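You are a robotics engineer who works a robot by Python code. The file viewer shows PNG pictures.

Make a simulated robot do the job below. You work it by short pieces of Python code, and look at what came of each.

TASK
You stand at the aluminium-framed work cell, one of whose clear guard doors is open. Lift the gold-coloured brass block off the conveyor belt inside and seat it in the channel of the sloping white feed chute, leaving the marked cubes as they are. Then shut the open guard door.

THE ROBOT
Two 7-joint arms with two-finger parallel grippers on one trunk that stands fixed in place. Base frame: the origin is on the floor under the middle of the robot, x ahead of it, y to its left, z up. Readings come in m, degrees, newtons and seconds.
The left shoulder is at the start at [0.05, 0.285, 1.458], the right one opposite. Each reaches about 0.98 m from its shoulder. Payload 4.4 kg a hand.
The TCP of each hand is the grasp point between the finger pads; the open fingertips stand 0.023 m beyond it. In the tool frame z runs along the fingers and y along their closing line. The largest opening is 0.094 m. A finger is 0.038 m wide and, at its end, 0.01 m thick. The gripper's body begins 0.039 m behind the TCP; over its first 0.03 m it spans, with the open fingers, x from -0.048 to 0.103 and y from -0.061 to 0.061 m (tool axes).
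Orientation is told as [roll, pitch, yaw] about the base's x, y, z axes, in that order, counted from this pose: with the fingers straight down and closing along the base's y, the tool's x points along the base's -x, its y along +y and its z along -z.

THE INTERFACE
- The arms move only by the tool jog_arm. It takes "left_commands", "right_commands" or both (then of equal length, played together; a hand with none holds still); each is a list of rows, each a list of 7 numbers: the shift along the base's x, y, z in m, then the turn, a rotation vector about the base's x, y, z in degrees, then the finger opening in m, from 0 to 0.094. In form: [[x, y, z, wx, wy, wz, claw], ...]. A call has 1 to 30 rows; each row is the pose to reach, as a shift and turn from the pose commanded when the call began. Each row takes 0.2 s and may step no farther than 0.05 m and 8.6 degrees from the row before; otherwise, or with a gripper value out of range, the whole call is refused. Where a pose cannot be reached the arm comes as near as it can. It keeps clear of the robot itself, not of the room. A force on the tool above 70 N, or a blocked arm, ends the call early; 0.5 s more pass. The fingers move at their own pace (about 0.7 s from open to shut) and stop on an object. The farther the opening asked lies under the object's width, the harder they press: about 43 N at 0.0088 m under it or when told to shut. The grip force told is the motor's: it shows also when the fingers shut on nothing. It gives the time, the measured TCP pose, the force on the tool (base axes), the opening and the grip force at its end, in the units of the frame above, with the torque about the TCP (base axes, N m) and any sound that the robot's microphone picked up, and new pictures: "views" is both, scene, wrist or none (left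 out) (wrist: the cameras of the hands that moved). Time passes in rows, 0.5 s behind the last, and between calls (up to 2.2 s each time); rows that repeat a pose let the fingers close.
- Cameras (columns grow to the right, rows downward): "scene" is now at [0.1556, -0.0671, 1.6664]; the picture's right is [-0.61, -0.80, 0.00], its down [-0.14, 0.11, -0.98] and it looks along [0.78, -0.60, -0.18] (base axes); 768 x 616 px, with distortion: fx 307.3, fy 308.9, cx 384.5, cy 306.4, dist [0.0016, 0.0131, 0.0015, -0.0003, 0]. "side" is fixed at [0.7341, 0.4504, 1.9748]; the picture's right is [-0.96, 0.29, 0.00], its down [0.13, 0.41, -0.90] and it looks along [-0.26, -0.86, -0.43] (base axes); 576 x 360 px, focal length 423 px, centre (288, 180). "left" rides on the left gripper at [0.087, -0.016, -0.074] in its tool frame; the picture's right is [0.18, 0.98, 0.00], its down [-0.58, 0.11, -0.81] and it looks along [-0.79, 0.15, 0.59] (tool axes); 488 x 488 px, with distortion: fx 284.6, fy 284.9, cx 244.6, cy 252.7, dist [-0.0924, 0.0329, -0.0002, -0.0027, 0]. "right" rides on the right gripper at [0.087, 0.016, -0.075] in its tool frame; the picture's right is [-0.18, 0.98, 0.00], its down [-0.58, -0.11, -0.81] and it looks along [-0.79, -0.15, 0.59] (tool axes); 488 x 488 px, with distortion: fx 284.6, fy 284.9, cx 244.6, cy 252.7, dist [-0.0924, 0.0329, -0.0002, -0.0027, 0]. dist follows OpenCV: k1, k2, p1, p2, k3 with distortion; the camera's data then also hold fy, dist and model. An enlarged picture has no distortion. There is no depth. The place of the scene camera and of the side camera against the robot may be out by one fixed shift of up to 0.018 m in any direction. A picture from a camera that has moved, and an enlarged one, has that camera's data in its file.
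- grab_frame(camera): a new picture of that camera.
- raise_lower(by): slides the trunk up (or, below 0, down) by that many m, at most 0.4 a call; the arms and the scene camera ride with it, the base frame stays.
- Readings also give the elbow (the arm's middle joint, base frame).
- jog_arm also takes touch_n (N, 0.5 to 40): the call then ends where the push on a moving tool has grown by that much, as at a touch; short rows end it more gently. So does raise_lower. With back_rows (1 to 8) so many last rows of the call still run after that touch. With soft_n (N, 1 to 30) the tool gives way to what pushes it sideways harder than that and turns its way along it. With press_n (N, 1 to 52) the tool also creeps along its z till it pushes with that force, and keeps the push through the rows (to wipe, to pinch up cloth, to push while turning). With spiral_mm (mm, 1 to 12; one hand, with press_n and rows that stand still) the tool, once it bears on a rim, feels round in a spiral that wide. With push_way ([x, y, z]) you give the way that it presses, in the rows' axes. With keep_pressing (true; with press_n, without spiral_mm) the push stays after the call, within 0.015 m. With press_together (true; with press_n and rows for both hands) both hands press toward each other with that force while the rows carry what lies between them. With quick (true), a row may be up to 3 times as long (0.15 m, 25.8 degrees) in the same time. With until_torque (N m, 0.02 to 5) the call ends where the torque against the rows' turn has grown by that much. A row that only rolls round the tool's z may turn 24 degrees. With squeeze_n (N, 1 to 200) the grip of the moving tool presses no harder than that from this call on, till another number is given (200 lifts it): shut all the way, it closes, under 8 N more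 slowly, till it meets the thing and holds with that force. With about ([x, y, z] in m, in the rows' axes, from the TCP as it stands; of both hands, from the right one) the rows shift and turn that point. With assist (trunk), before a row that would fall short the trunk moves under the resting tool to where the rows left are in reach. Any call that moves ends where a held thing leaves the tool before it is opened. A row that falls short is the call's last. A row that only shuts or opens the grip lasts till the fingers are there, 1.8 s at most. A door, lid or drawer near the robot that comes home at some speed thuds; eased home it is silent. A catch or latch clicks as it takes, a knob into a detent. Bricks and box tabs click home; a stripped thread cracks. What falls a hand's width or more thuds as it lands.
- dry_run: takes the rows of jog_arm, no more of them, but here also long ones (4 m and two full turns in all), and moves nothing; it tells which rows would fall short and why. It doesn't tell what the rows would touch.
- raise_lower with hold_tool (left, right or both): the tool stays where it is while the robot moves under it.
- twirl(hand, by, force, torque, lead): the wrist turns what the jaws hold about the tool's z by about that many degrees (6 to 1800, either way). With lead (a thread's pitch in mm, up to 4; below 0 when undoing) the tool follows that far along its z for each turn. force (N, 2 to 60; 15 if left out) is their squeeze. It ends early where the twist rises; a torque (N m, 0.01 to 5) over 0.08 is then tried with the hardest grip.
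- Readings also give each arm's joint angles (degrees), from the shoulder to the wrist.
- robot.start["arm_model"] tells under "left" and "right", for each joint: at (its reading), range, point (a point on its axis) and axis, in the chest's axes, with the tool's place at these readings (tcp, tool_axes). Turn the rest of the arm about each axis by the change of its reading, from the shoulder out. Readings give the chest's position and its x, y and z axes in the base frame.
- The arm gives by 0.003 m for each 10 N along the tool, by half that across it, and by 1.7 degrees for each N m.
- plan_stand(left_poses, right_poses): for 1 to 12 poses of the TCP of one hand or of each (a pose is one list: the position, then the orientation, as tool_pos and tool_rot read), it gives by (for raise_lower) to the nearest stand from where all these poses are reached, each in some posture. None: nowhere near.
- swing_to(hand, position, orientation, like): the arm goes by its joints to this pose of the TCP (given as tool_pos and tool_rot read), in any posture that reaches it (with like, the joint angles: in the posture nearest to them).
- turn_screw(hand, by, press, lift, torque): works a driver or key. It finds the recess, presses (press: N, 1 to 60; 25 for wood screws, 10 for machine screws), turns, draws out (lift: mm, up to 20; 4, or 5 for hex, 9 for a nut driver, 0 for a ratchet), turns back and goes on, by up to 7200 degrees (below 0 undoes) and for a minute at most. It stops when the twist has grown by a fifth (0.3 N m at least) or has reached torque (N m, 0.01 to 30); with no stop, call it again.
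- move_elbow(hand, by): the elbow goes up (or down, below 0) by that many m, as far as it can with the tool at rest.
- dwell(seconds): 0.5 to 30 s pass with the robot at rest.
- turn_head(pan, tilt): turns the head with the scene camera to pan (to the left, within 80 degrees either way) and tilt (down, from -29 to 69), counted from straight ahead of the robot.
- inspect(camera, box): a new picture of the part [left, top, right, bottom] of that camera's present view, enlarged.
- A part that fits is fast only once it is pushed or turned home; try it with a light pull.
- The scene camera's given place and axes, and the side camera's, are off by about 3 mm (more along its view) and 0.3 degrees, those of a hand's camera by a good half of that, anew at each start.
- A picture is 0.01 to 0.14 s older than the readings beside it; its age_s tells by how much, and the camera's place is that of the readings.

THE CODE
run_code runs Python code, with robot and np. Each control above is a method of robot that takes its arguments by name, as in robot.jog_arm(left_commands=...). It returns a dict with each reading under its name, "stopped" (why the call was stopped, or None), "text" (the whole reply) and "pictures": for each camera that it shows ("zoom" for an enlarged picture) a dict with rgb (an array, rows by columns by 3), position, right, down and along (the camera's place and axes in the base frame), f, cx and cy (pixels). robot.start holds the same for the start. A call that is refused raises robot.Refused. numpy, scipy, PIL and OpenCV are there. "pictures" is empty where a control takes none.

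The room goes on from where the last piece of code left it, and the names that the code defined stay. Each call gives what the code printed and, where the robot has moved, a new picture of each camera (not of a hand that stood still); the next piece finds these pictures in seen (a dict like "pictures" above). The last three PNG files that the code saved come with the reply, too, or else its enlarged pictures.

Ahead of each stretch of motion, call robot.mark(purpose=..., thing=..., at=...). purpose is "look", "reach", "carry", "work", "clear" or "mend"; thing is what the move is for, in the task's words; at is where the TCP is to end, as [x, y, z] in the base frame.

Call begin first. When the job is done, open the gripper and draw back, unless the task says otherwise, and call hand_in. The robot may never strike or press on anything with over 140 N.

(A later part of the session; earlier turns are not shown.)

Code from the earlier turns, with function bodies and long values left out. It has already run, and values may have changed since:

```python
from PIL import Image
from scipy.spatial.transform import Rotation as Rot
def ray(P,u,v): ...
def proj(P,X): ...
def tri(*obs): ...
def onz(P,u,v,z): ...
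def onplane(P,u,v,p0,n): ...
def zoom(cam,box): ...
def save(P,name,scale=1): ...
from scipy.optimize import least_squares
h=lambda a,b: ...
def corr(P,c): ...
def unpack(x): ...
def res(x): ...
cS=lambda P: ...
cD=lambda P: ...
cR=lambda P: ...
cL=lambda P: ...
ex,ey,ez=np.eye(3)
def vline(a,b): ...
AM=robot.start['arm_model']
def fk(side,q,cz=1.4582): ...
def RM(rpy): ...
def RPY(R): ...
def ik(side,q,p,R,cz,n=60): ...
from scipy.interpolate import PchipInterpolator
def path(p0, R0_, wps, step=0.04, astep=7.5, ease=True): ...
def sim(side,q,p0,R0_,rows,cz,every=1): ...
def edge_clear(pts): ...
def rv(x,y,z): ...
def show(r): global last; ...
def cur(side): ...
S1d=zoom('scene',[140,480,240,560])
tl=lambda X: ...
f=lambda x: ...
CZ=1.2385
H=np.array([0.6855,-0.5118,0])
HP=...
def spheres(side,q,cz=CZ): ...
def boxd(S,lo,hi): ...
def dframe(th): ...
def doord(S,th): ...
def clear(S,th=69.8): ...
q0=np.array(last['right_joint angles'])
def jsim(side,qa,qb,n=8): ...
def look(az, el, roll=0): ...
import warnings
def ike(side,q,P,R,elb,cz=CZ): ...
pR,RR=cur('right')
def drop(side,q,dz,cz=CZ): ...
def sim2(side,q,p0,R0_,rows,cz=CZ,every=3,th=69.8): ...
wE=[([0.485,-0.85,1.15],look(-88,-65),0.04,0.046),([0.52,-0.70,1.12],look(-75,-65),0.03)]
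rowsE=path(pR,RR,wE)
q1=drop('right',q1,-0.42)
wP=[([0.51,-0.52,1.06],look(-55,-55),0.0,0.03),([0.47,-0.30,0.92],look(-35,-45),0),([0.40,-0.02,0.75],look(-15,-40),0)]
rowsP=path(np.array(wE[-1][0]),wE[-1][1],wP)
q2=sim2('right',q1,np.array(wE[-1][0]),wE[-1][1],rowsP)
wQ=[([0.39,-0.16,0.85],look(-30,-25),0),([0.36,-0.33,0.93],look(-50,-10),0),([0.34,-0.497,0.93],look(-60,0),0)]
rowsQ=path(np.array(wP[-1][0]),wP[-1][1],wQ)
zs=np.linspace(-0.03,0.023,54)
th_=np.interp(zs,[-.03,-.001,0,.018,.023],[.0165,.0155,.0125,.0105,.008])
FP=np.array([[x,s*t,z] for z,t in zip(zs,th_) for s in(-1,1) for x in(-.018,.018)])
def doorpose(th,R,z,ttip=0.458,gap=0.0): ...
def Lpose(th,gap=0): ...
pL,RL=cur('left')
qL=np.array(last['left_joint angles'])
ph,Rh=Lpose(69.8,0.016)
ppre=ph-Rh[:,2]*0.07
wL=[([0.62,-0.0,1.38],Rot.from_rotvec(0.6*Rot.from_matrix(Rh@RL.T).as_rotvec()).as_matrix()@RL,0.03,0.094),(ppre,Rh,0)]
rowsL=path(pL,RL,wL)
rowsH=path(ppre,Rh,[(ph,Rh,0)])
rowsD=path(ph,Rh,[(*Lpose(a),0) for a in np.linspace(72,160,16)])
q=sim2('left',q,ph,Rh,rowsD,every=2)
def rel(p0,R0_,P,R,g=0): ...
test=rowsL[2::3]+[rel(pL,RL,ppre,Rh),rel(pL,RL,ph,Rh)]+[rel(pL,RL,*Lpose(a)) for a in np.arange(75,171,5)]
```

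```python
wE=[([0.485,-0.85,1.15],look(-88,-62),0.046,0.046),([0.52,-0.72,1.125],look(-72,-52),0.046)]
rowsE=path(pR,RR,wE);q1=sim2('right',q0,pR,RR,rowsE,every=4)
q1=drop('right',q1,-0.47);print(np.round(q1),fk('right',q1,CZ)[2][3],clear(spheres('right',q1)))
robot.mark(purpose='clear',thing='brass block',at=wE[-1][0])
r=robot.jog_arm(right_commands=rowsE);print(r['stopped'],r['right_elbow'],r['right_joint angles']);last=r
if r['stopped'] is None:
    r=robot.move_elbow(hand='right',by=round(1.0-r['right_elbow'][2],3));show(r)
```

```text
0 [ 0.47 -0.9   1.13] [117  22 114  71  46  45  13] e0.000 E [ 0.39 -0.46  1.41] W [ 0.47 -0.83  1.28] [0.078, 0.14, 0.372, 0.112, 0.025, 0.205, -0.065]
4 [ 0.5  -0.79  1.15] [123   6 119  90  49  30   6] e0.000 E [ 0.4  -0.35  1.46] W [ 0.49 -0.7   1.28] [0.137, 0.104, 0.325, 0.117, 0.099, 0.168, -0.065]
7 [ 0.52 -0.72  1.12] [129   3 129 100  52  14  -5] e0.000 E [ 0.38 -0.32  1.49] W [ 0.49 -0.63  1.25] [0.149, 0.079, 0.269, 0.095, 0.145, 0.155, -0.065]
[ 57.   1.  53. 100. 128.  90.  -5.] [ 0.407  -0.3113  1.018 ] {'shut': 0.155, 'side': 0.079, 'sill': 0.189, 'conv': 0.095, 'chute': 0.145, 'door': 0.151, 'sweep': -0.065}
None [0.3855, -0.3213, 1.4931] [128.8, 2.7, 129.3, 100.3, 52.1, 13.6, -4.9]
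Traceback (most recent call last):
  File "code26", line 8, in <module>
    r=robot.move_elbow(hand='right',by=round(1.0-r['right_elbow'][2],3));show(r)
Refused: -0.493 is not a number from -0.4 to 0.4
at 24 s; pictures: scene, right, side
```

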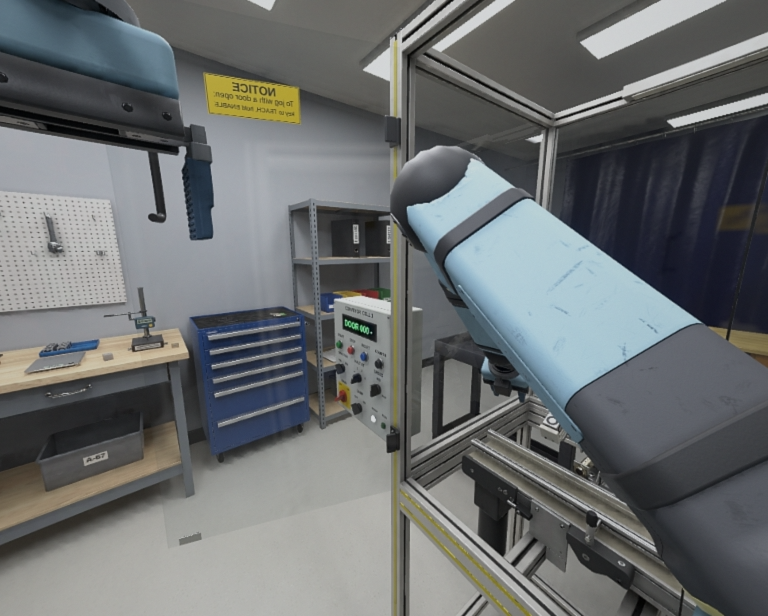

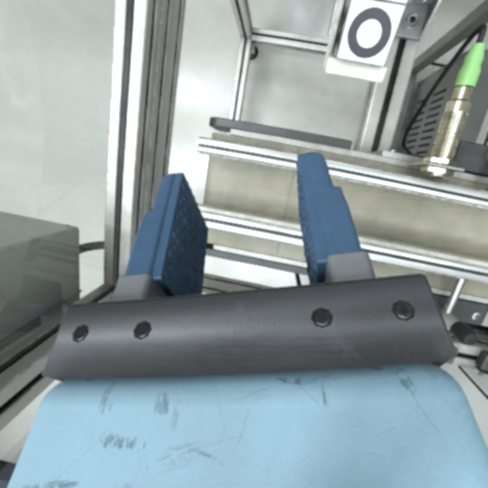

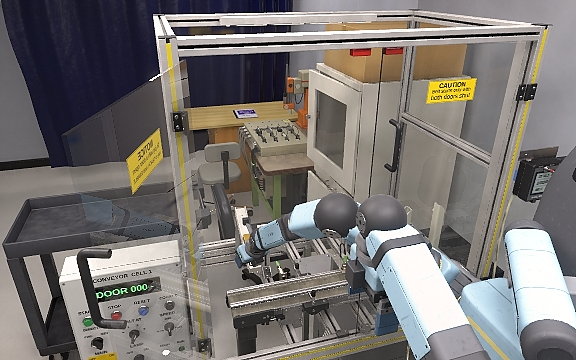

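```python
r=robot.move_elbow(hand='right',by=-0.4);show(r)
pR,RR=cur('right');q0=np.array(last['right_joint angles'])
wP=[([0.51,-0.54,1.085],look(-55,-52),0.02,0.046),([0.46,-0.30,0.94],look(-35,-50),0),([0.36,0.0,0.76],look(-10,-45),0)]
rowsP=path(pR,RR,wP);q2=sim2('right',q0,pR,RR,rowsP)
print(robot.dry_run(right_commands=rowsP)['text'])
```

```text
stopped : None
clock : 26.1
left_tool_pos : [0.4292, -0.0591, 1.4768]
left_tool_rot : [-0.1, 0.0, 0.1]
left_contact_force : [0.2, 0.4, 0.4]
left_wrist_torque : [0.0, 0.01, 0.04]
left_finger_gap : 0.094
left_grasp_force : 0.0
left_joint angles : [120.7, 4.4, -68.5, 81.1, -60.3, 115.1, -90.5]
left_elbow : [0.405, 0.2972, 1.4593]
right_tool_pos : [0.5234, -0.7203, 1.1252]
right_tool_rot : [0.1, 38.0, 107.8]
right_contact_force : [0.2, 0.3, 0.2]
right_wrist_torque : [-0.02, -0.03, 0.03]
right_finger_gap : 0.0458
right_grasp_force : 0.1
right_joint angles : [68.4, -5.6, 65.0, 100.1, 117.5, 77.6, -12.5]
right_elbow : [0.4423, -0.2641, 1.0933]
trunk travel left (down, up) : [-0.318, 0.245]
chest position : [0.0007, -0.0011, 1.2391]
head pan, tilt : [-37.3, 10.3]
0 [ 0.52 -0.71  1.12] [ 68  -7  65 102 118  78 -13] e0.000 E [ 0.44 -0.25  1.09] W [ 0.49 -0.61  1.25] [0.166, 0.075, 0.256, 0.094, 0.158, 0.138, -0.065]
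3 [ 0.52 -0.6   1.1 ] [ 63 -21  63 115 122  80 -22] e0.000 E [ 0.41 -0.15  1.07] W [ 0.47 -0.51  1.23] [0.166, 0.077, 0.204, 0.073, 0.248, 0.123, -0.065]
6 [ 0.5  -0.49  1.07] [ 38 -23  39 125 134  94 -12] e0.000 E [ 0.31 -0.13  0.94] W [ 0.44 -0.41  1.19] [0.166, 0.087, 0.165, 0.084, 0.334, 0.083, -0.055]
9 [ 0.48 -0.39  1.  ] [ 16 -22  20 131 143  94   1] e0.000 E [ 0.17 -0.13  0.87] W [ 0.41 -0.32  1.13] [0.166, 0.157, 0.142, 0.158, 0.424, 0.139, -0.052]
12 [ 0.46 -0.29  0.94] [ -3 -23   3 132 144  85  11] e0.000 E [ 0.05 -0.12  0.85] W [ 0.37 -0.24  1.06] [0.166, 0.24, 0.186, 0.226, 0.524, 0.203, -0.055]
15 [ 0.43 -0.2   0.88] [-16 -23 -11 128 139  73  20] e0.000 E [-0.04 -0.12  0.86] W [ 0.33 -0.15  1.  ] [0.166, 0.318, 0.267, 0.321, 0.625, 0.273, -0.045]
18 [ 0.4  -0.1   0.82] [-26 -22 -22 120 132  61  28] e0.000 E [-0.1  -0.12  0.88] W [ 0.29 -0.06  0.94] [0.166, 0.411, 0.305, 0.322, 0.647, 0.344, 0.005]
21 [ 0.36 -0.01  0.77] [-30 -22 -29 110 123  52  37] e0.000 E [-0.13 -0.12  0.89] W [0.25 0.01 0.88] [0.166, 0.502, 0.308, 0.323, 0.647, 0.402, 0.024]
22 [0.36 0.   0.76] [-30 -22 -30 108 122  51  38] e0.000 E [-0.13 -0.12  0.9 ] W [0.25 0.02 0.87] [0.166, 0.514, 0.308, 0.323, 0.647, 0.409, 0.035]
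every row is in reach
at 26 s; pictures: scene, side
```

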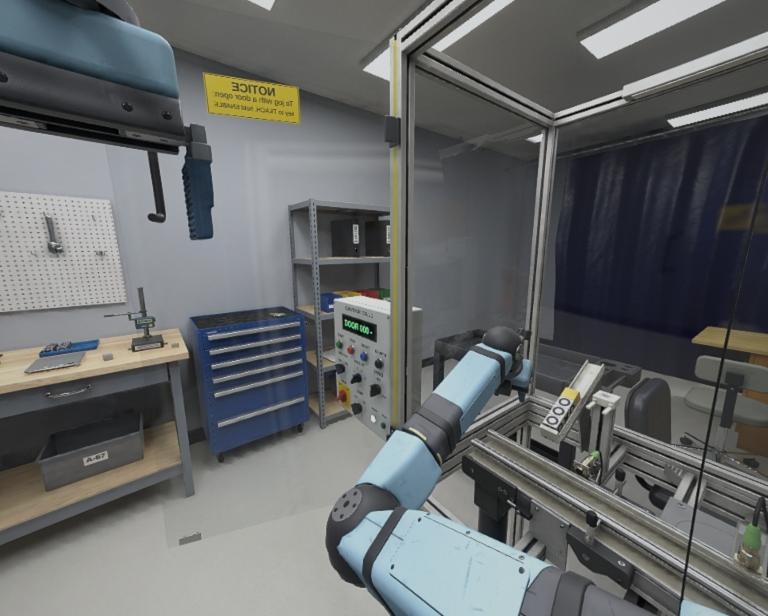

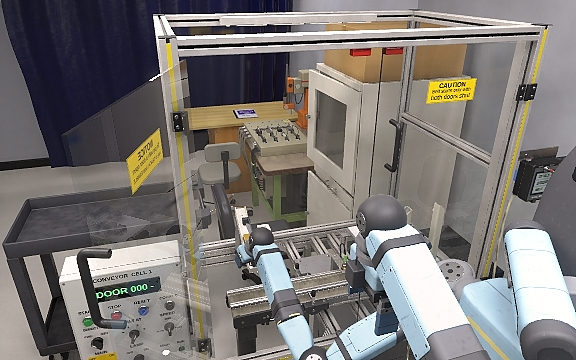

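```python
def resample(rows,n,g0):
    A=np.vstack([[0,0,0,0,0,0,g0],rows]);B=PchipInterpolator(np.linspace(0,1,len(A)),A)(np.linspace(0,1,n+1)[1:]);B[:,6]=np.clip(B[:,6],0,.094);return B.tolist()
def Lpose(th,gap=0):
    az=np.interp(th,[69.8,90,120,160],[-67,-77,-92,-112]);el=np.interp(th,[69.8,120,160],[-8,-22,-30])
    R=look(az,el);return doorpose(th,R,1.28,ttip=np.interp(th,[69.8,100,160],[.464,.458,.455]),gap=gap),R
pL,RL=cur('left');qL=np.array(last['left_joint angles'])
ph,Rh=Lpose(69.8,0.014);ppre=ph-Rh[:,2]*0.085;print(ph,ppre)
wL=[([0.64,0.01,1.37],Rot.from_rotvec(0.6*Rot.from_matrix(Rh@RL.T).as_rotvec()).as_matrix()@RL,0.02,0.094),(ppre,Rh,0)]
rowsL=path(pL,RL,wL)
wP=[([0.50,-0.54,1.085],look(-55,-52),0.02,0.046),([0.455,-0.30,0.94],look(-33,-50),0),([0.35,0.02,0.76],look(-5,-47),0)]
rowsP=path(pR,RR,wP);n=max(len(rowsL),len(rowsP))+1
rowsL=resample(rowsL,n,.094);rowsP=resample(rowsP,n,.046)
dl=min(doord(np.c_[pL+r_[:3]+np.vstack([FP,HP[4:]])@(rv(*r_[3:6])@RL).T,np.zeros(len(FP)+8)],69.8) for r_ in rowsL);print('left-door clearance',dl)
txt=robot.dry_run(left_commands=rowsL,right_commands=rowsP)['text'];print(txt)
Sdone=zoom('scene',[520,355,640,451]);save(Sdone,'a.png')
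if txt.startswith('every') and dl>0.015:
    robot.mark(purpose='reach',thing='open guard door',at=ph.tolist())
    r=robot.jog_arm(left_commands=rowsL,right_commands=rowsP);show(r)
    print(clear(spheres('right',r['right_joint angles'])))
```

```text
[ 0.8855 -0.0733  1.28  ] [0.8526 0.0042 1.2918]
left-door clearance 0.020256870511221336
every row is in reach
stopped : None
clock : 33.5
left_tool_pos : [0.8502, 0.0045, 1.2907]
left_tool_rot : [-0.3, 81.9, 112.4]
left_contact_force : [0.7, -1.3, -1.0]
left_wrist_torque : [-0.02, 0.0, 0.03]
left_finger_gap : 0.0
left_grasp_force : 33.5
left_joint angles : [87.4, 13.6, -70.2, 51.7, -46.9, 37.8, -55.8]
left_elbow : [0.4621, 0.3698, 1.2264]
right_tool_pos : [0.3472, 0.0205, 0.76]
right_tool_rot : [0.5, 43.1, 175.3]
right_contact_force : [-0.2, 0.1, -0.2]
right_wrist_torque : [0.01, -0.04, 0.02]
right_finger_gap : 0.0001
right_grasp_force : 32.8
right_joint angles : [8.1, 11.2, -70.7, 108.1, 149.6, 89.2, 73.9]
right_elbow : [0.1113, -0.3487, 0.8281]
left joints allow a turn about the tool's z of : [120.0, -270.0]
right joints allow a turn about the tool's z of : [0.0, -260.0]
trunk travel left (down, up) : [-0.318, 0.245]
chest position : [0.0007, -0.0007, 1.2391]
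head pan, tilt : [-37.2, 10.3]
{'shut': 0.102, 'side': 0.515, 'sill': 0.107, 'conv': 0.187, 'chute': 0.543, 'door': 0.421, 'sweep': 0.033}
at 33 s; pictures: scene, right, left, side, a.png
```

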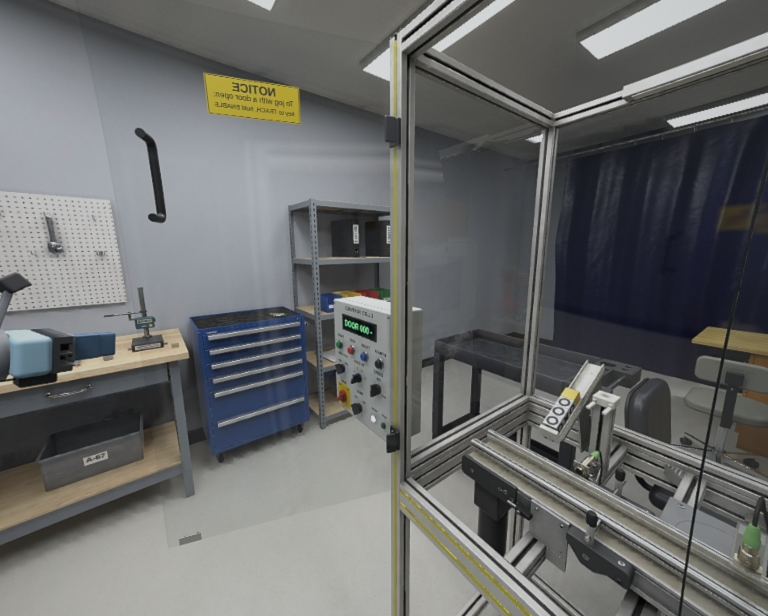

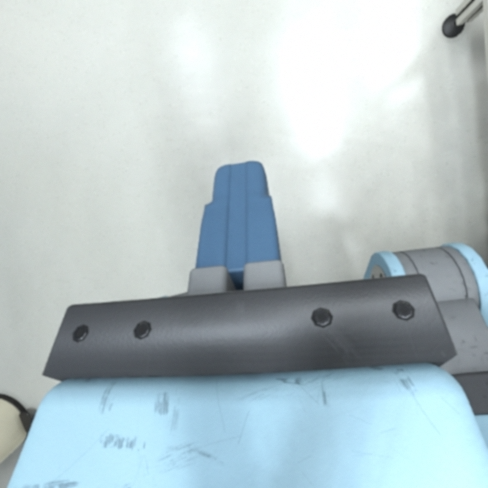

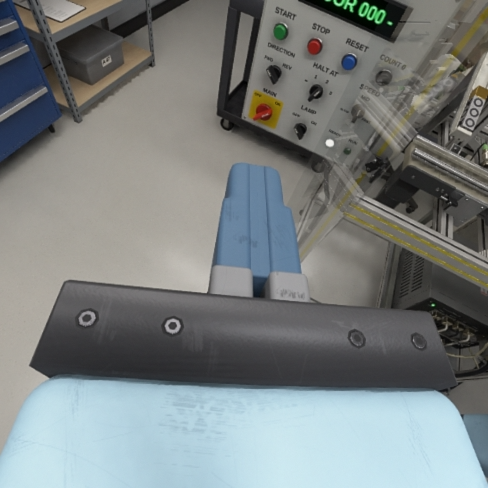

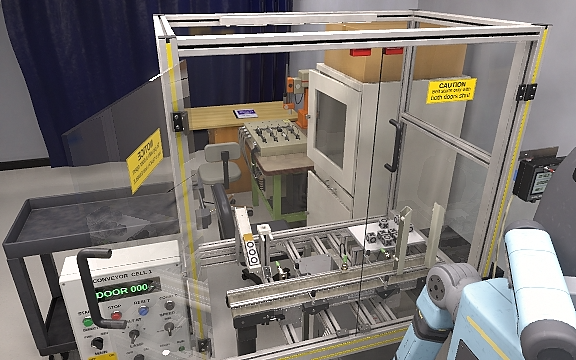

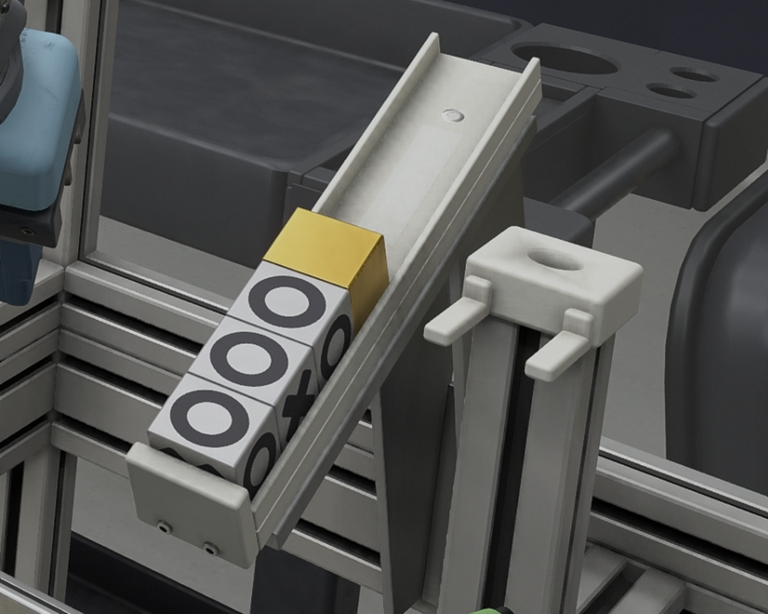

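```python
from PIL import ImageDraw
def overlay(P,th,name,scale=2):
    im=Image.fromarray(P['rgb'].astype('uint8')).resize((int(P['rgb'].shape[1]*scale),int(P['rgb'].shape[0]*scale)),Image.LANCZOS);d=ImageDraw.Draw(im)
    t,m=dframe(th)
    pts=[H+t*.49-m*.011+ez*z for z in np.arange(.83,1.83,.04)]+[H+t*a-m*.011+ez*z for a in np.arange(0,.49,.07) for z in(.83,1.8225)]
    for X in pts:
        if (X-P['position'])@P['along']>0.03:
            u,v=proj(P,X)*scale;d.ellipse([u-2,v-2,u+2,v+2],fill=(255,0,0))
    im.save(name)
Le=zoom('left',[220,20,460,260]);overlay(Le,69.8,'a.png')
Se=zoom('scene',[40,270,200,398]);overlay(cS(Se),69.8,'b.png',1)
overlay(cS(S1d),69.8,'c.png',1)
```

```text
at 33 s; pictures: a.png, b.png, c.png
```

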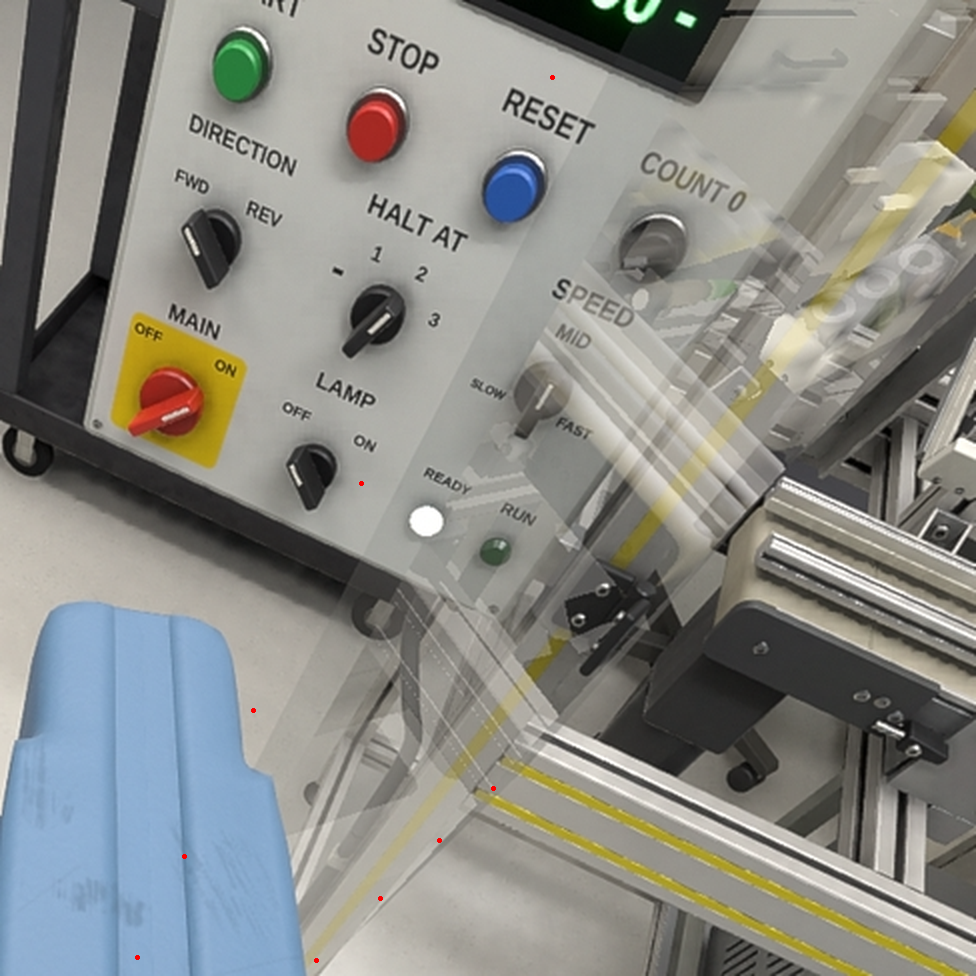

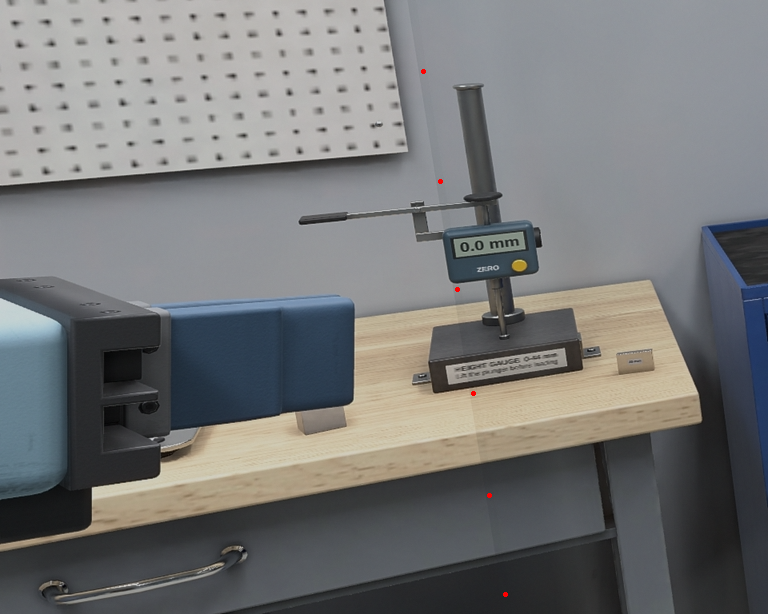

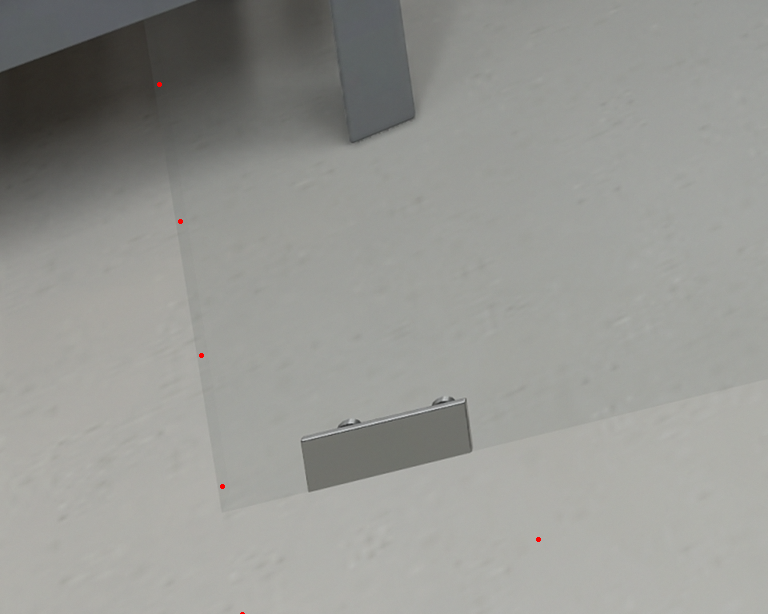

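```python
E=vline((Le,*h(420,440)),(cS(Se),445,250))[0];t,m=dframe(69.8);print(E,(E-H)@t,(E-H)@m)
cmdL=[ppre.copy(),Rh]
ph2=Lpose(69.8,0.009)[0]
P=[(ppre+(ph2-ppre)*k,Rh) for k in(.15,.45,.78,1)]
ths=[70.8,71.8,73,74.8,77.2,80,83,86,89,92,95,98,101,104,106.5,108.3,109.4,110]
P+=[Lpose(a) for a in ths]
rows=[rel(*cmdL,*x) for x in P]
txt=robot.dry_run(left_commands=rows)['text'];print(txt)
if txt.startswith('every'):
    robot.mark(purpose='work',thing='open guard door',at=Lpose(160)[0].tolist())
    r=robot.jog_arm(left_commands=rows);show(r);cmdL=list(P[-1])
    G=robot.grab_frame(camera='scene')['pictures']['scene'];overlay(cS(G),110,'a.png',1)
```

```text
[ 0.8406 -0.0466  1.3184] 0.4901939770823778 -0.015069035450037389
every row is in reach
stopped : None
clock : 38.3
left_tool_pos : [0.5286, -0.0596, 1.2789]
left_tool_rot : [0.3, 70.9, 93.2]
left_contact_force : [-1.1, -0.5, -0.6]
left_wrist_torque : [0.0, -0.01, -0.03]
left_finger_gap : 0.0
left_grasp_force : 33.4
left_joint angles : [100.8, 30.2, -89.6, 107.5, -56.7, 23.7, -23.8]
left_elbow : [0.4146, 0.479, 1.3121]
right_tool_pos : [0.3474, 0.0205, 0.7603]
right_tool_rot : [0.4, 42.9, 175.4]
right_contact_force : [0.2, 0.0, 0.2]
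right_wrist_torque : [0.0, 0.0, -0.03]
right_finger_gap : 0.0001
right_grasp_force : 33.0
right_joint angles : [8.0, 11.2, -70.5, 108.1, 149.7, 89.1, 73.8]
right_elbow : [0.1102, -0.3471, 0.8296]
left joints allow a turn about the tool's z of : [160.0, -300.0]
trunk travel left (down, up) : [-0.318, 0.245]
chest position : [0.0008, -0.0005, 1.2394]
head pan, tilt : [-37.2, 10.3]
at 38 s; pictures: scene, left, side, a.png
```

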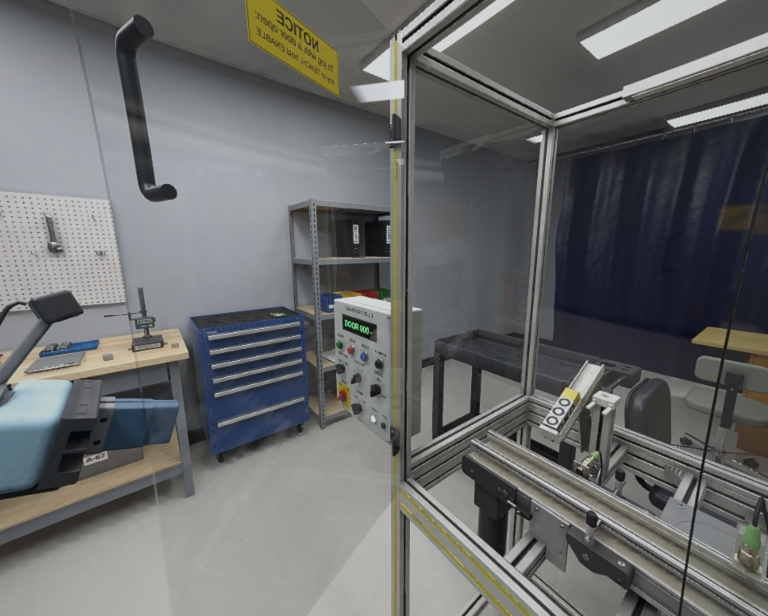

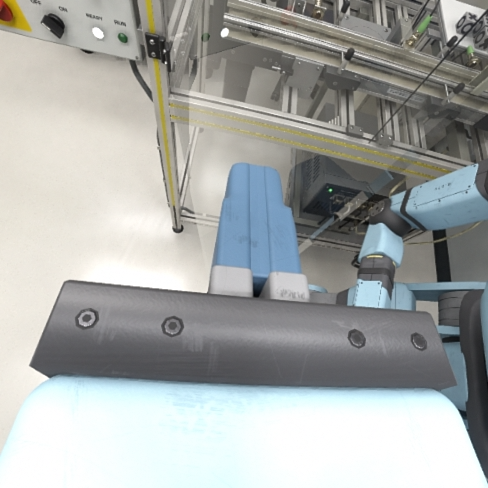

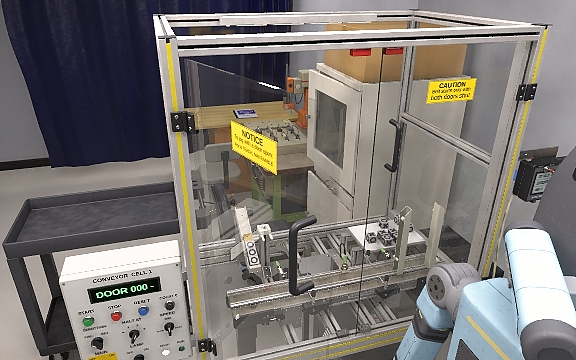

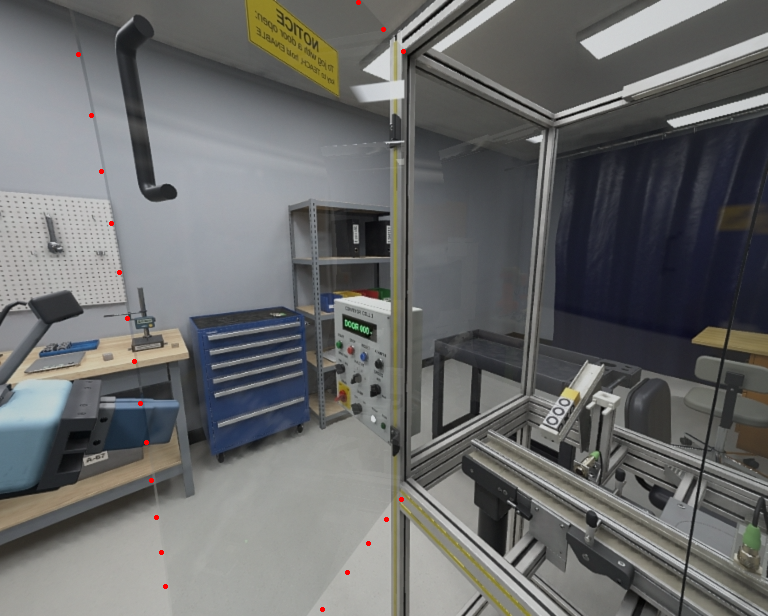

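```python
ths=[111.2,113.5,116.5]+list(np.arange(120,156,3.5))+[158,160.3,161.8,162.6,163]
P=[Lpose(a) for a in ths]
rows=[rel(*cmdL,*x) for x in P]
txt=robot.dry_run(left_commands=rows)['text'];print(txt)
if txt.startswith('every'):
    r=robot.jog_arm(left_commands=rows);show(r);cmdL=list(P[-1])
    G=robot.grab_frame(camera='scene')['pictures']['scene'];overlay(cS(G),163,'a.png',1)
```

```text
every row is in reach
stopped : None
clock : 42.4
left_tool_pos : [0.2575, -0.3597, 1.2789]
left_tool_rot : [0.1, 60.1, 68.0]
left_contact_force : [-0.1, -0.1, -0.2]
left_wrist_torque : [0.02, -0.01, -0.01]
left_finger_gap : 0.0
left_grasp_force : 32.9
left_joint angles : [114.0, -15.3, -89.4, 93.9, -57.8, 23.1, -10.7]
left_elbow : [0.4152, 0.1541, 1.4026]
right_tool_pos : [0.3474, 0.0204, 0.7604]
right_tool_rot : [0.4, 42.9, 175.4]
right_contact_force : [-0.1, 0.1, 0.6]
right_wrist_torque : [0.02, -0.01, -0.02]
right_finger_gap : 0.0001
right_grasp_force : 32.7
right_joint angles : [8.0, 11.2, -70.5, 108.1, 149.7, 89.1, 73.8]
right_elbow : [0.1102, -0.3471, 0.8296]
left joints allow a turn about the tool's z of : [170.0, -180.0]
trunk travel left (down, up) : [-0.318, 0.245]
chest position : [0.0006, -0.0006, 1.2394]
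head pan, tilt : [-37.2, 10.3]
at 42 s; pictures: scene, left, side, a.png
```

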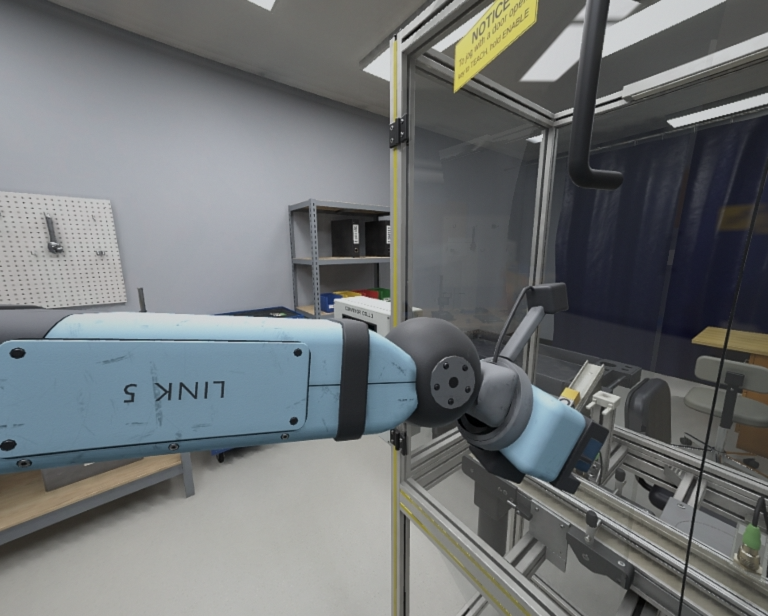

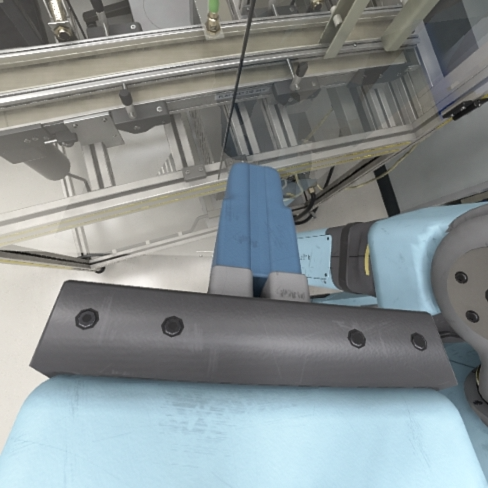

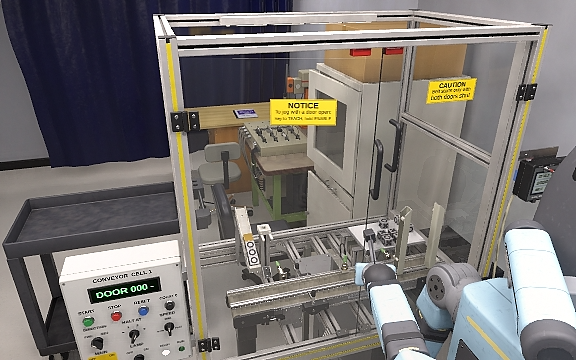

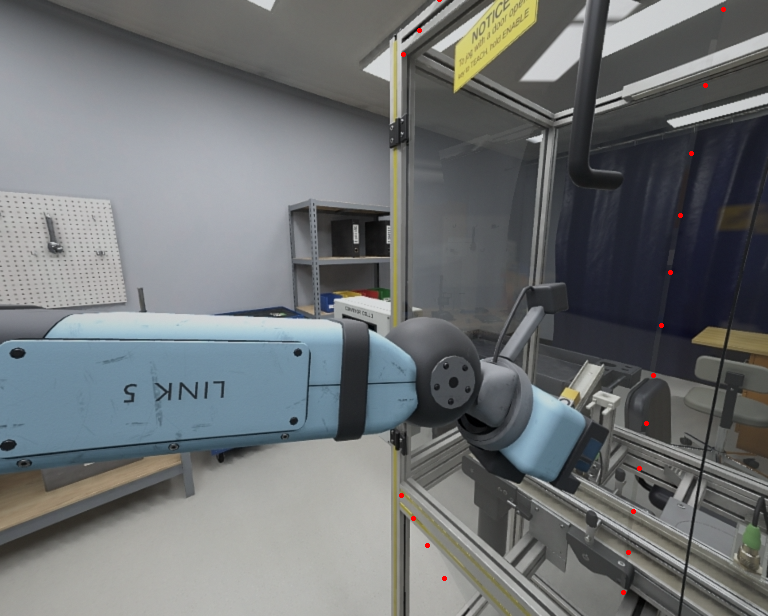

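```python
q0=np.array(last['right_joint angles'])
def jsim(side,qa,qb,n=8,th=163):
    Pa=fk(side,qa,CZ)[0];Pb=fk(side,qb,CZ)[0];u=(Pb-Pa)/np.linalg.norm(Pb-Pa)
    for t in np.linspace(0,1,n+1):
        q=np.array(qa)*(1-t)+np.array(qb)*t;P,R,pts,_=fk(side,q,CZ)
        print(np.round(P,2),'off %.2f'%np.linalg.norm(np.cross(P-Pa,u)),'E',np.round(pts[3],2),'W',np.round(pts[5],2),list(clear(spheres(side,q),th).values())[:6])
HP[:4,1]=np.sign(HP[:4,1])*0.012
for R,el in[(look(-65,-5),[-0.14,-0.22,0.86]),(look(-60,-10),[-0.14,-0.26,0.86])]:
    Pp=doorpose(163,R,0.93,ttip=0.375,gap=0.03)
    q2,e=ike('right',[-25,-5,-10,130,105,65,70],Pp,R,np.array(el));print(Pp,np.round(q2),e)
    jsim('right',q0,q2,6)
    rows=path(Pp,R,[(doorpose(a,R,0.93,ttip=0.375),R,0) for a in(163,170,180)])
    sim2('right',q2,Pp,R,rows,th=180)
    print(robot.plan_stand(right_poses=[[*Pp,*RPY(R)],[*doorpose(180,R,0.93,ttip=0.375),*RPY(R)]])['text'])
```

```text
[ 0.3252 -0.3551  0.93  ] [-29.  -8.  -9. 132.  89.  68.  73.] 1.3896222544238854e-05
[0.35 0.02 0.76] off 0.00 E [ 0.11 -0.35  0.83] W [0.24 0.03 0.88] [0.102, 0.516, 0.107, 0.187, 0.544, 0.034]
[0.38 0.   0.81] off 0.05 E [ 0.07 -0.33  0.82] W [0.26 0.02 0.91] [0.125, 0.503, 0.13, 0.21, 0.582, 0.08]
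[ 0.41 -0.05  0.85] off 0.08 E [ 0.03 -0.3   0.82] W [ 0.28 -0.01  0.94] [0.146, 0.461, 0.151, 0.231, 0.621, 0.119]
[ 0.42 -0.11  0.87] off 0.09 E [-0.01 -0.28  0.82] W [ 0.29 -0.05  0.95] [0.166, 0.423, 0.172, 0.252, 0.639, 0.119]
[ 0.41 -0.2   0.89] off 0.08 E [-0.05 -0.26  0.83] W [ 0.29 -0.1   0.95] [0.166, 0.376, 0.191, 0.263, 0.644, 0.119]
[ 0.38 -0.28  0.91] off 0.05 E [-0.1  -0.24  0.85] W [ 0.28 -0.15  0.95] [0.166, 0.343, 0.21, 0.275, 0.591, 0.089]
[ 0.33 -0.36  0.93] off 0.00 E [-0.14 -0.22  0.87] W [ 0.26 -0.21  0.94] [0.166, 0.352, 0.146, 0.218, 0.52, 0.026]
0 [ 0.32 -0.37  0.93] [-30  -7  -8 133  91  68  73] e0.000 E [-0.14 -0.23  0.87] W [ 0.25 -0.22  0.94] [0.162, 0.352, 0.135, 0.206, 0.508, 0.126, -0.029]
3 [ 0.3  -0.46  0.93] [-32  -1   5 135 105  63  73] e0.000 E [-0.16 -0.28  0.87] W [ 0.23 -0.31  0.94] [0.073, 0.343, 0.054, 0.114, 0.42, 0.034, -0.053]
5 [ 0.3  -0.5   0.93] [-33   2  11 135 111  61  72] e0.000 E [-0.16 -0.31  0.87] W [ 0.23 -0.35  0.94] [0.048, 0.336, 0.039, 0.077, 0.384, 0.0, -0.049]
by: 0.0
[ 0.324  -0.3548  0.93  ] [-30.  -3. -11. 136.  99.  70.  69.] 7.446532872554124e-05
[0.35 0.02 0.76] off 0.00 E [ 0.11 -0.35  0.83] W [0.24 0.03 0.88] [0.102, 0.516, 0.107, 0.187, 0.544, 0.034]
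[ 0.37 -0.    0.8 ] off 0.04 E [ 0.07 -0.33  0.82] W [0.25 0.01 0.91] [0.118, 0.502, 0.123, 0.203, 0.576, 0.079]
[ 0.4  -0.05  0.84] off 0.07 E [ 0.03 -0.32  0.82] W [ 0.27 -0.02  0.93] [0.133, 0.459, 0.138, 0.218, 0.61, 0.119]
[ 0.41 -0.12  0.86] off 0.08 E [-0.02 -0.3   0.82] W [ 0.28 -0.06  0.95] [0.147, 0.421, 0.152, 0.232, 0.634, 0.119]
[ 0.4  -0.2   0.88] off 0.07 E [-0.06 -0.29  0.83] W [ 0.28 -0.11  0.95] [0.161, 0.382, 0.166, 0.246, 0.638, 0.119]
[ 0.37 -0.28  0.9 ] off 0.04 E [-0.1  -0.27  0.85] W [ 0.27 -0.16  0.96] [0.166, 0.348, 0.18, 0.257, 0.582, 0.081]
[ 0.32 -0.35  0.93] off 0.00 E [-0.14 -0.26  0.87] W [ 0.24 -0.22  0.96] [0.163, 0.352, 0.147, 0.217, 0.519, 0.022]
0 [ 0.32 -0.37  0.93] [-31  -2 -10 136 101  70  69] e0.000 E [-0.15 -0.27  0.87] W [ 0.24 -0.23  0.96] [0.151, 0.351, 0.136, 0.205, 0.507, 0.125, -0.022]
3 [ 0.3  -0.46  0.93] [-35   6   4 138 115  65  70] e0.000 E [-0.17 -0.33  0.88] W [ 0.22 -0.32  0.96] [0.065, 0.343, 0.054, 0.114, 0.419, 0.033, -0.047]
5 [ 0.3  -0.49  0.93] [-36   9  10 137 121  64  71] e0.000 E [-0.18 -0.35  0.89] W [ 0.22 -0.36  0.96] [0.045, 0.337, 0.037, 0.077, 0.383, 0.0, -0.055]
by: 0.0
at 42 s; pictures: scene, side
```

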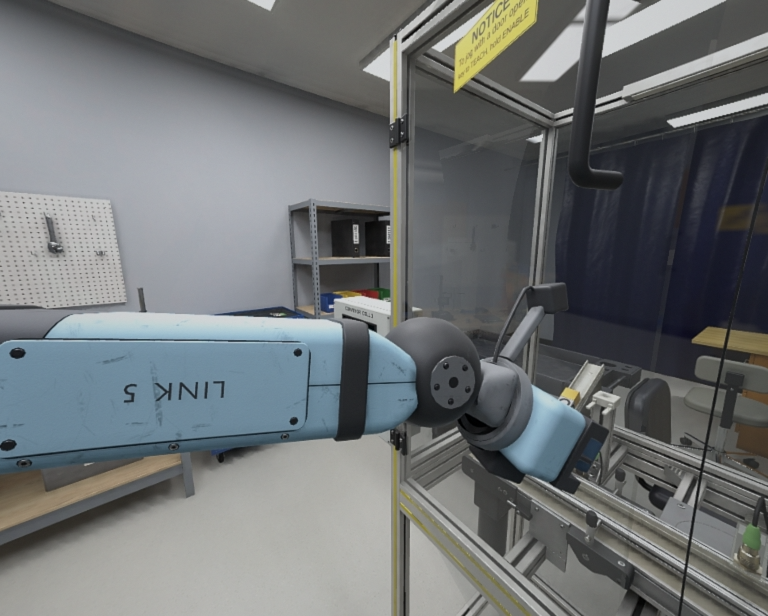

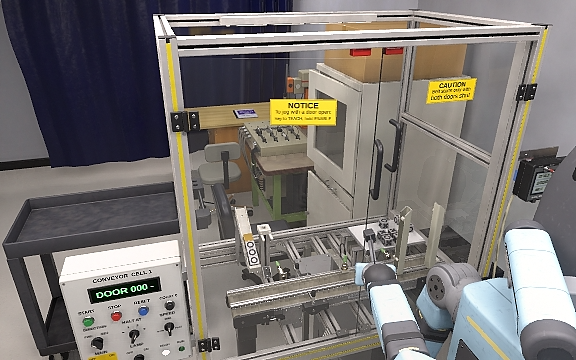

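```python
wl=[(cmdL[0]+[0.03,0.08,0.0],look(-108,-32),0.02,0.0),([0.42,0.05,1.22],look(-85,-40),0.094)]
rows=path(*cmdL,wl);txt=robot.dry_run(left_commands=rows)['text'];print(txt)
assert txt.startswith('every')
robot.mark(purpose='clear',thing='open guard door',at=wl[-1][0])
r=robot.jog_arm(left_commands=rows);print(r['stopped'],r['left_tool_pos'],r['left_elbow']);last=r
assert r['stopped'] is None
Rp=look(-68,-5);Pp=doorpose(163,Rp,0.93,ttip=0.365,gap=0.03)
q2,e=ike('right',[-25,-5,-10,130,105,65,70],Pp,Rp,np.array([-0.13,-0.235,0.86]));print(Pp,q2)
robot.mark(purpose='reach',thing='open guard door',at=Pp.tolist())
r=robot.swing_to(hand='right',position=Pp.tolist(),orientation=RPY(Rp).tolist(),like=q2.tolist());show(r)
```

```text
every row is in reach
None [0.4194, 0.0505, 1.22] [0.3226, 0.558, 1.4051]
[ 0.3358 -0.3578  0.93  ] [-25.8847  -6.6531  -9.6713 130.7283  89.7677  73.2512  71.9654]
Traceback (most recent call last):
  File "code33", line 11, in <module>
    r=robot.swing_to(hand='right',position=Pp.tolist(),orientation=RPY(Rp).tolist(),like=q2.tolist());show(r)
Refused: it found no way there; nothing moved
at 46 s; pictures: scene, left, side
```

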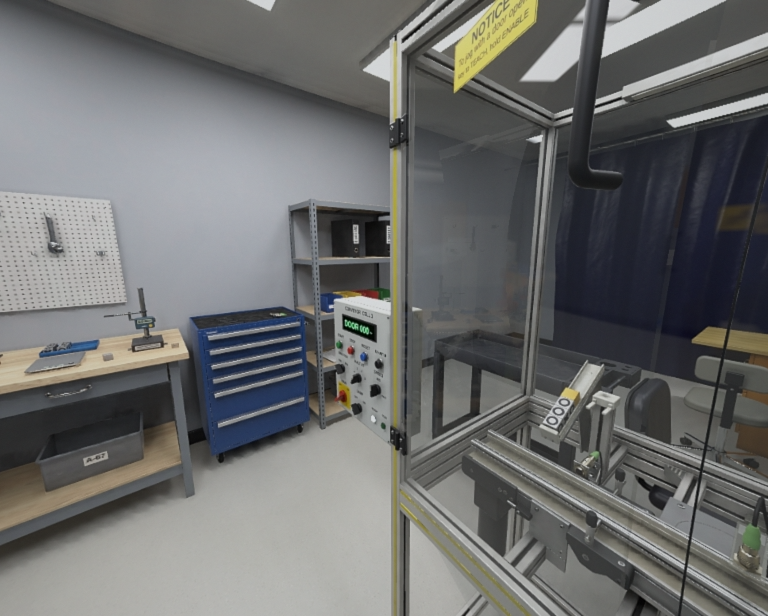

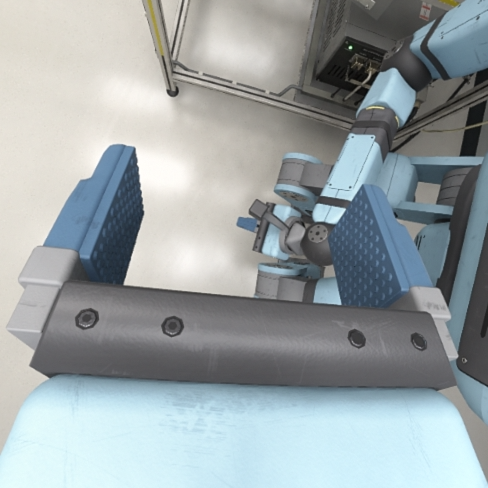

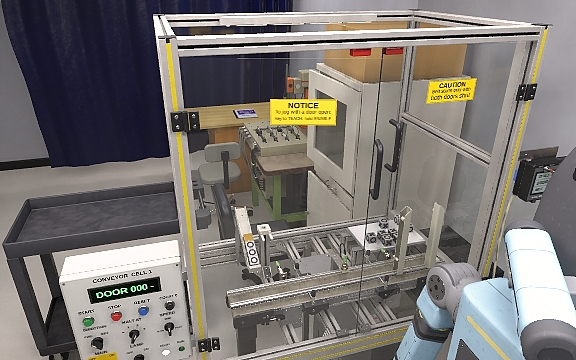

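```python
pL,RL=cur('left');pR,RR=cur('right')
def probe(side,wps):
    p0,R0_=cur(side);return robot.dry_run(**{side+'_commands':[rel(p0,R0_,P,R) for P,R in wps]})['text']
for y in(0.02,-0.1,-0.16,-0.22):
    w=[([0.33,y,0.72],look(-5,-85))]+[([0.33-0.03*k,y,0.72],look(-5,-85)) for k in range(1,14)]
    print(y,probe('right',w))
Rp=look(-68,-5)
w=[([0.41,-0.1,0.86],look(-25,-25),0),(Pp,Rp,0)]
rows=path(pR,RR,w);print(robot.dry_run(right_commands=rows)['text']);sim2('right',q0,pR,RR,rows,th=163)
Lt=zoom('left',[288,60,488,260]);save(Lt,'a.png',2)
```

```text
0.02 right hand would fall short: row 1, 2, 3, 4, 5, 6, 7, 8, 9, 10, 11, 12, 13, 14 (row 1: the arm would meet the robot's body; short by 0.027 m and 23.0 degrees; no clear posture reaches the last pose from here; with assist the robot looks for a place from which the rows are in reach)
-0.1 right hand would fall short: row 1, 2, 3, 4, 5, 6, 7, 8, 9, 10, 11, 12, 13, 14 (row 1: the arm would meet the robot's body; short by 0.074 m and 22.0 degrees; no clear posture reaches the last pose from here; with assist the robot looks for a place from which the rows are in reach)
-0.16 right hand would fall short: row 1, 2, 3, 4, 5, 6, 7, 8, 9, 10, 11, 12, 13, 14 (row 1: the arm would meet the robot's body; short by 0.107 m and 22.0 degrees; no clear posture reaches the last pose from here; with assist the robot looks for a place from which the rows are in reach)
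-0.22 right hand would fall short: row 1, 2, 3, 4, 5, 6, 7, 8, 9, 10, 11, 12, 13, 14 (row 1: the arm would meet the robot's body; short by 0.139 m and 21.0 degrees; no clear posture reaches the last pose from here; with assist the robot looks for a place from which the rows are in reach)
every row is in reach
0 [0.36 0.01 0.77] [  8  12 -70 109 148  90  74] e0.000 E [ 0.12 -0.35  0.83] W [0.24 0.03 0.88] [0.099, 0.512, 0.104, 0.184, 0.539, 0.03, 0.03]
3 [ 0.4  -0.06  0.83] [ 11  16 -67 115 137  96  77] e0.000 E [ 0.14 -0.38  0.84] W [ 0.27 -0.01  0.92] [0.066, 0.467, 0.071, 0.151, 0.502, 0.006, 0.0]
6 [ 0.41 -0.14  0.88] [ 11  22 -63 121 128 105  80] e0.000 E [ 0.13 -0.43  0.85] W [ 0.28 -0.06  0.94] [0.024, 0.414, 0.029, 0.109, 0.465, -0.002, -0.005]
9 [ 0.39 -0.24  0.91] [  5  28 -54 126 118 113  79] e0.000 E [ 0.09 -0.47  0.86] W [ 0.28 -0.13  0.95] [-0.017, 0.356, -0.012, 0.068, 0.449, 0.002, -0.011]
12 [ 0.34 -0.34  0.93] [ -9  30 -37 130 108 114  78] e0.000 E [ 0.01 -0.48  0.87] W [ 0.28 -0.2   0.95] [-0.035, 0.339, -0.03, 0.05, 0.485, 0.017, -0.034]
13 [ 0.34 -0.36  0.93] [-11  30 -34 131 108 114  78] e0.000 E [-0.   -0.49  0.87] W [ 0.28 -0.21  0.94] [-0.036, 0.342, -0.031, 0.049, 0.493, 0.019, -0.04]
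at 46 s; pictures: scene, side, a.png
```

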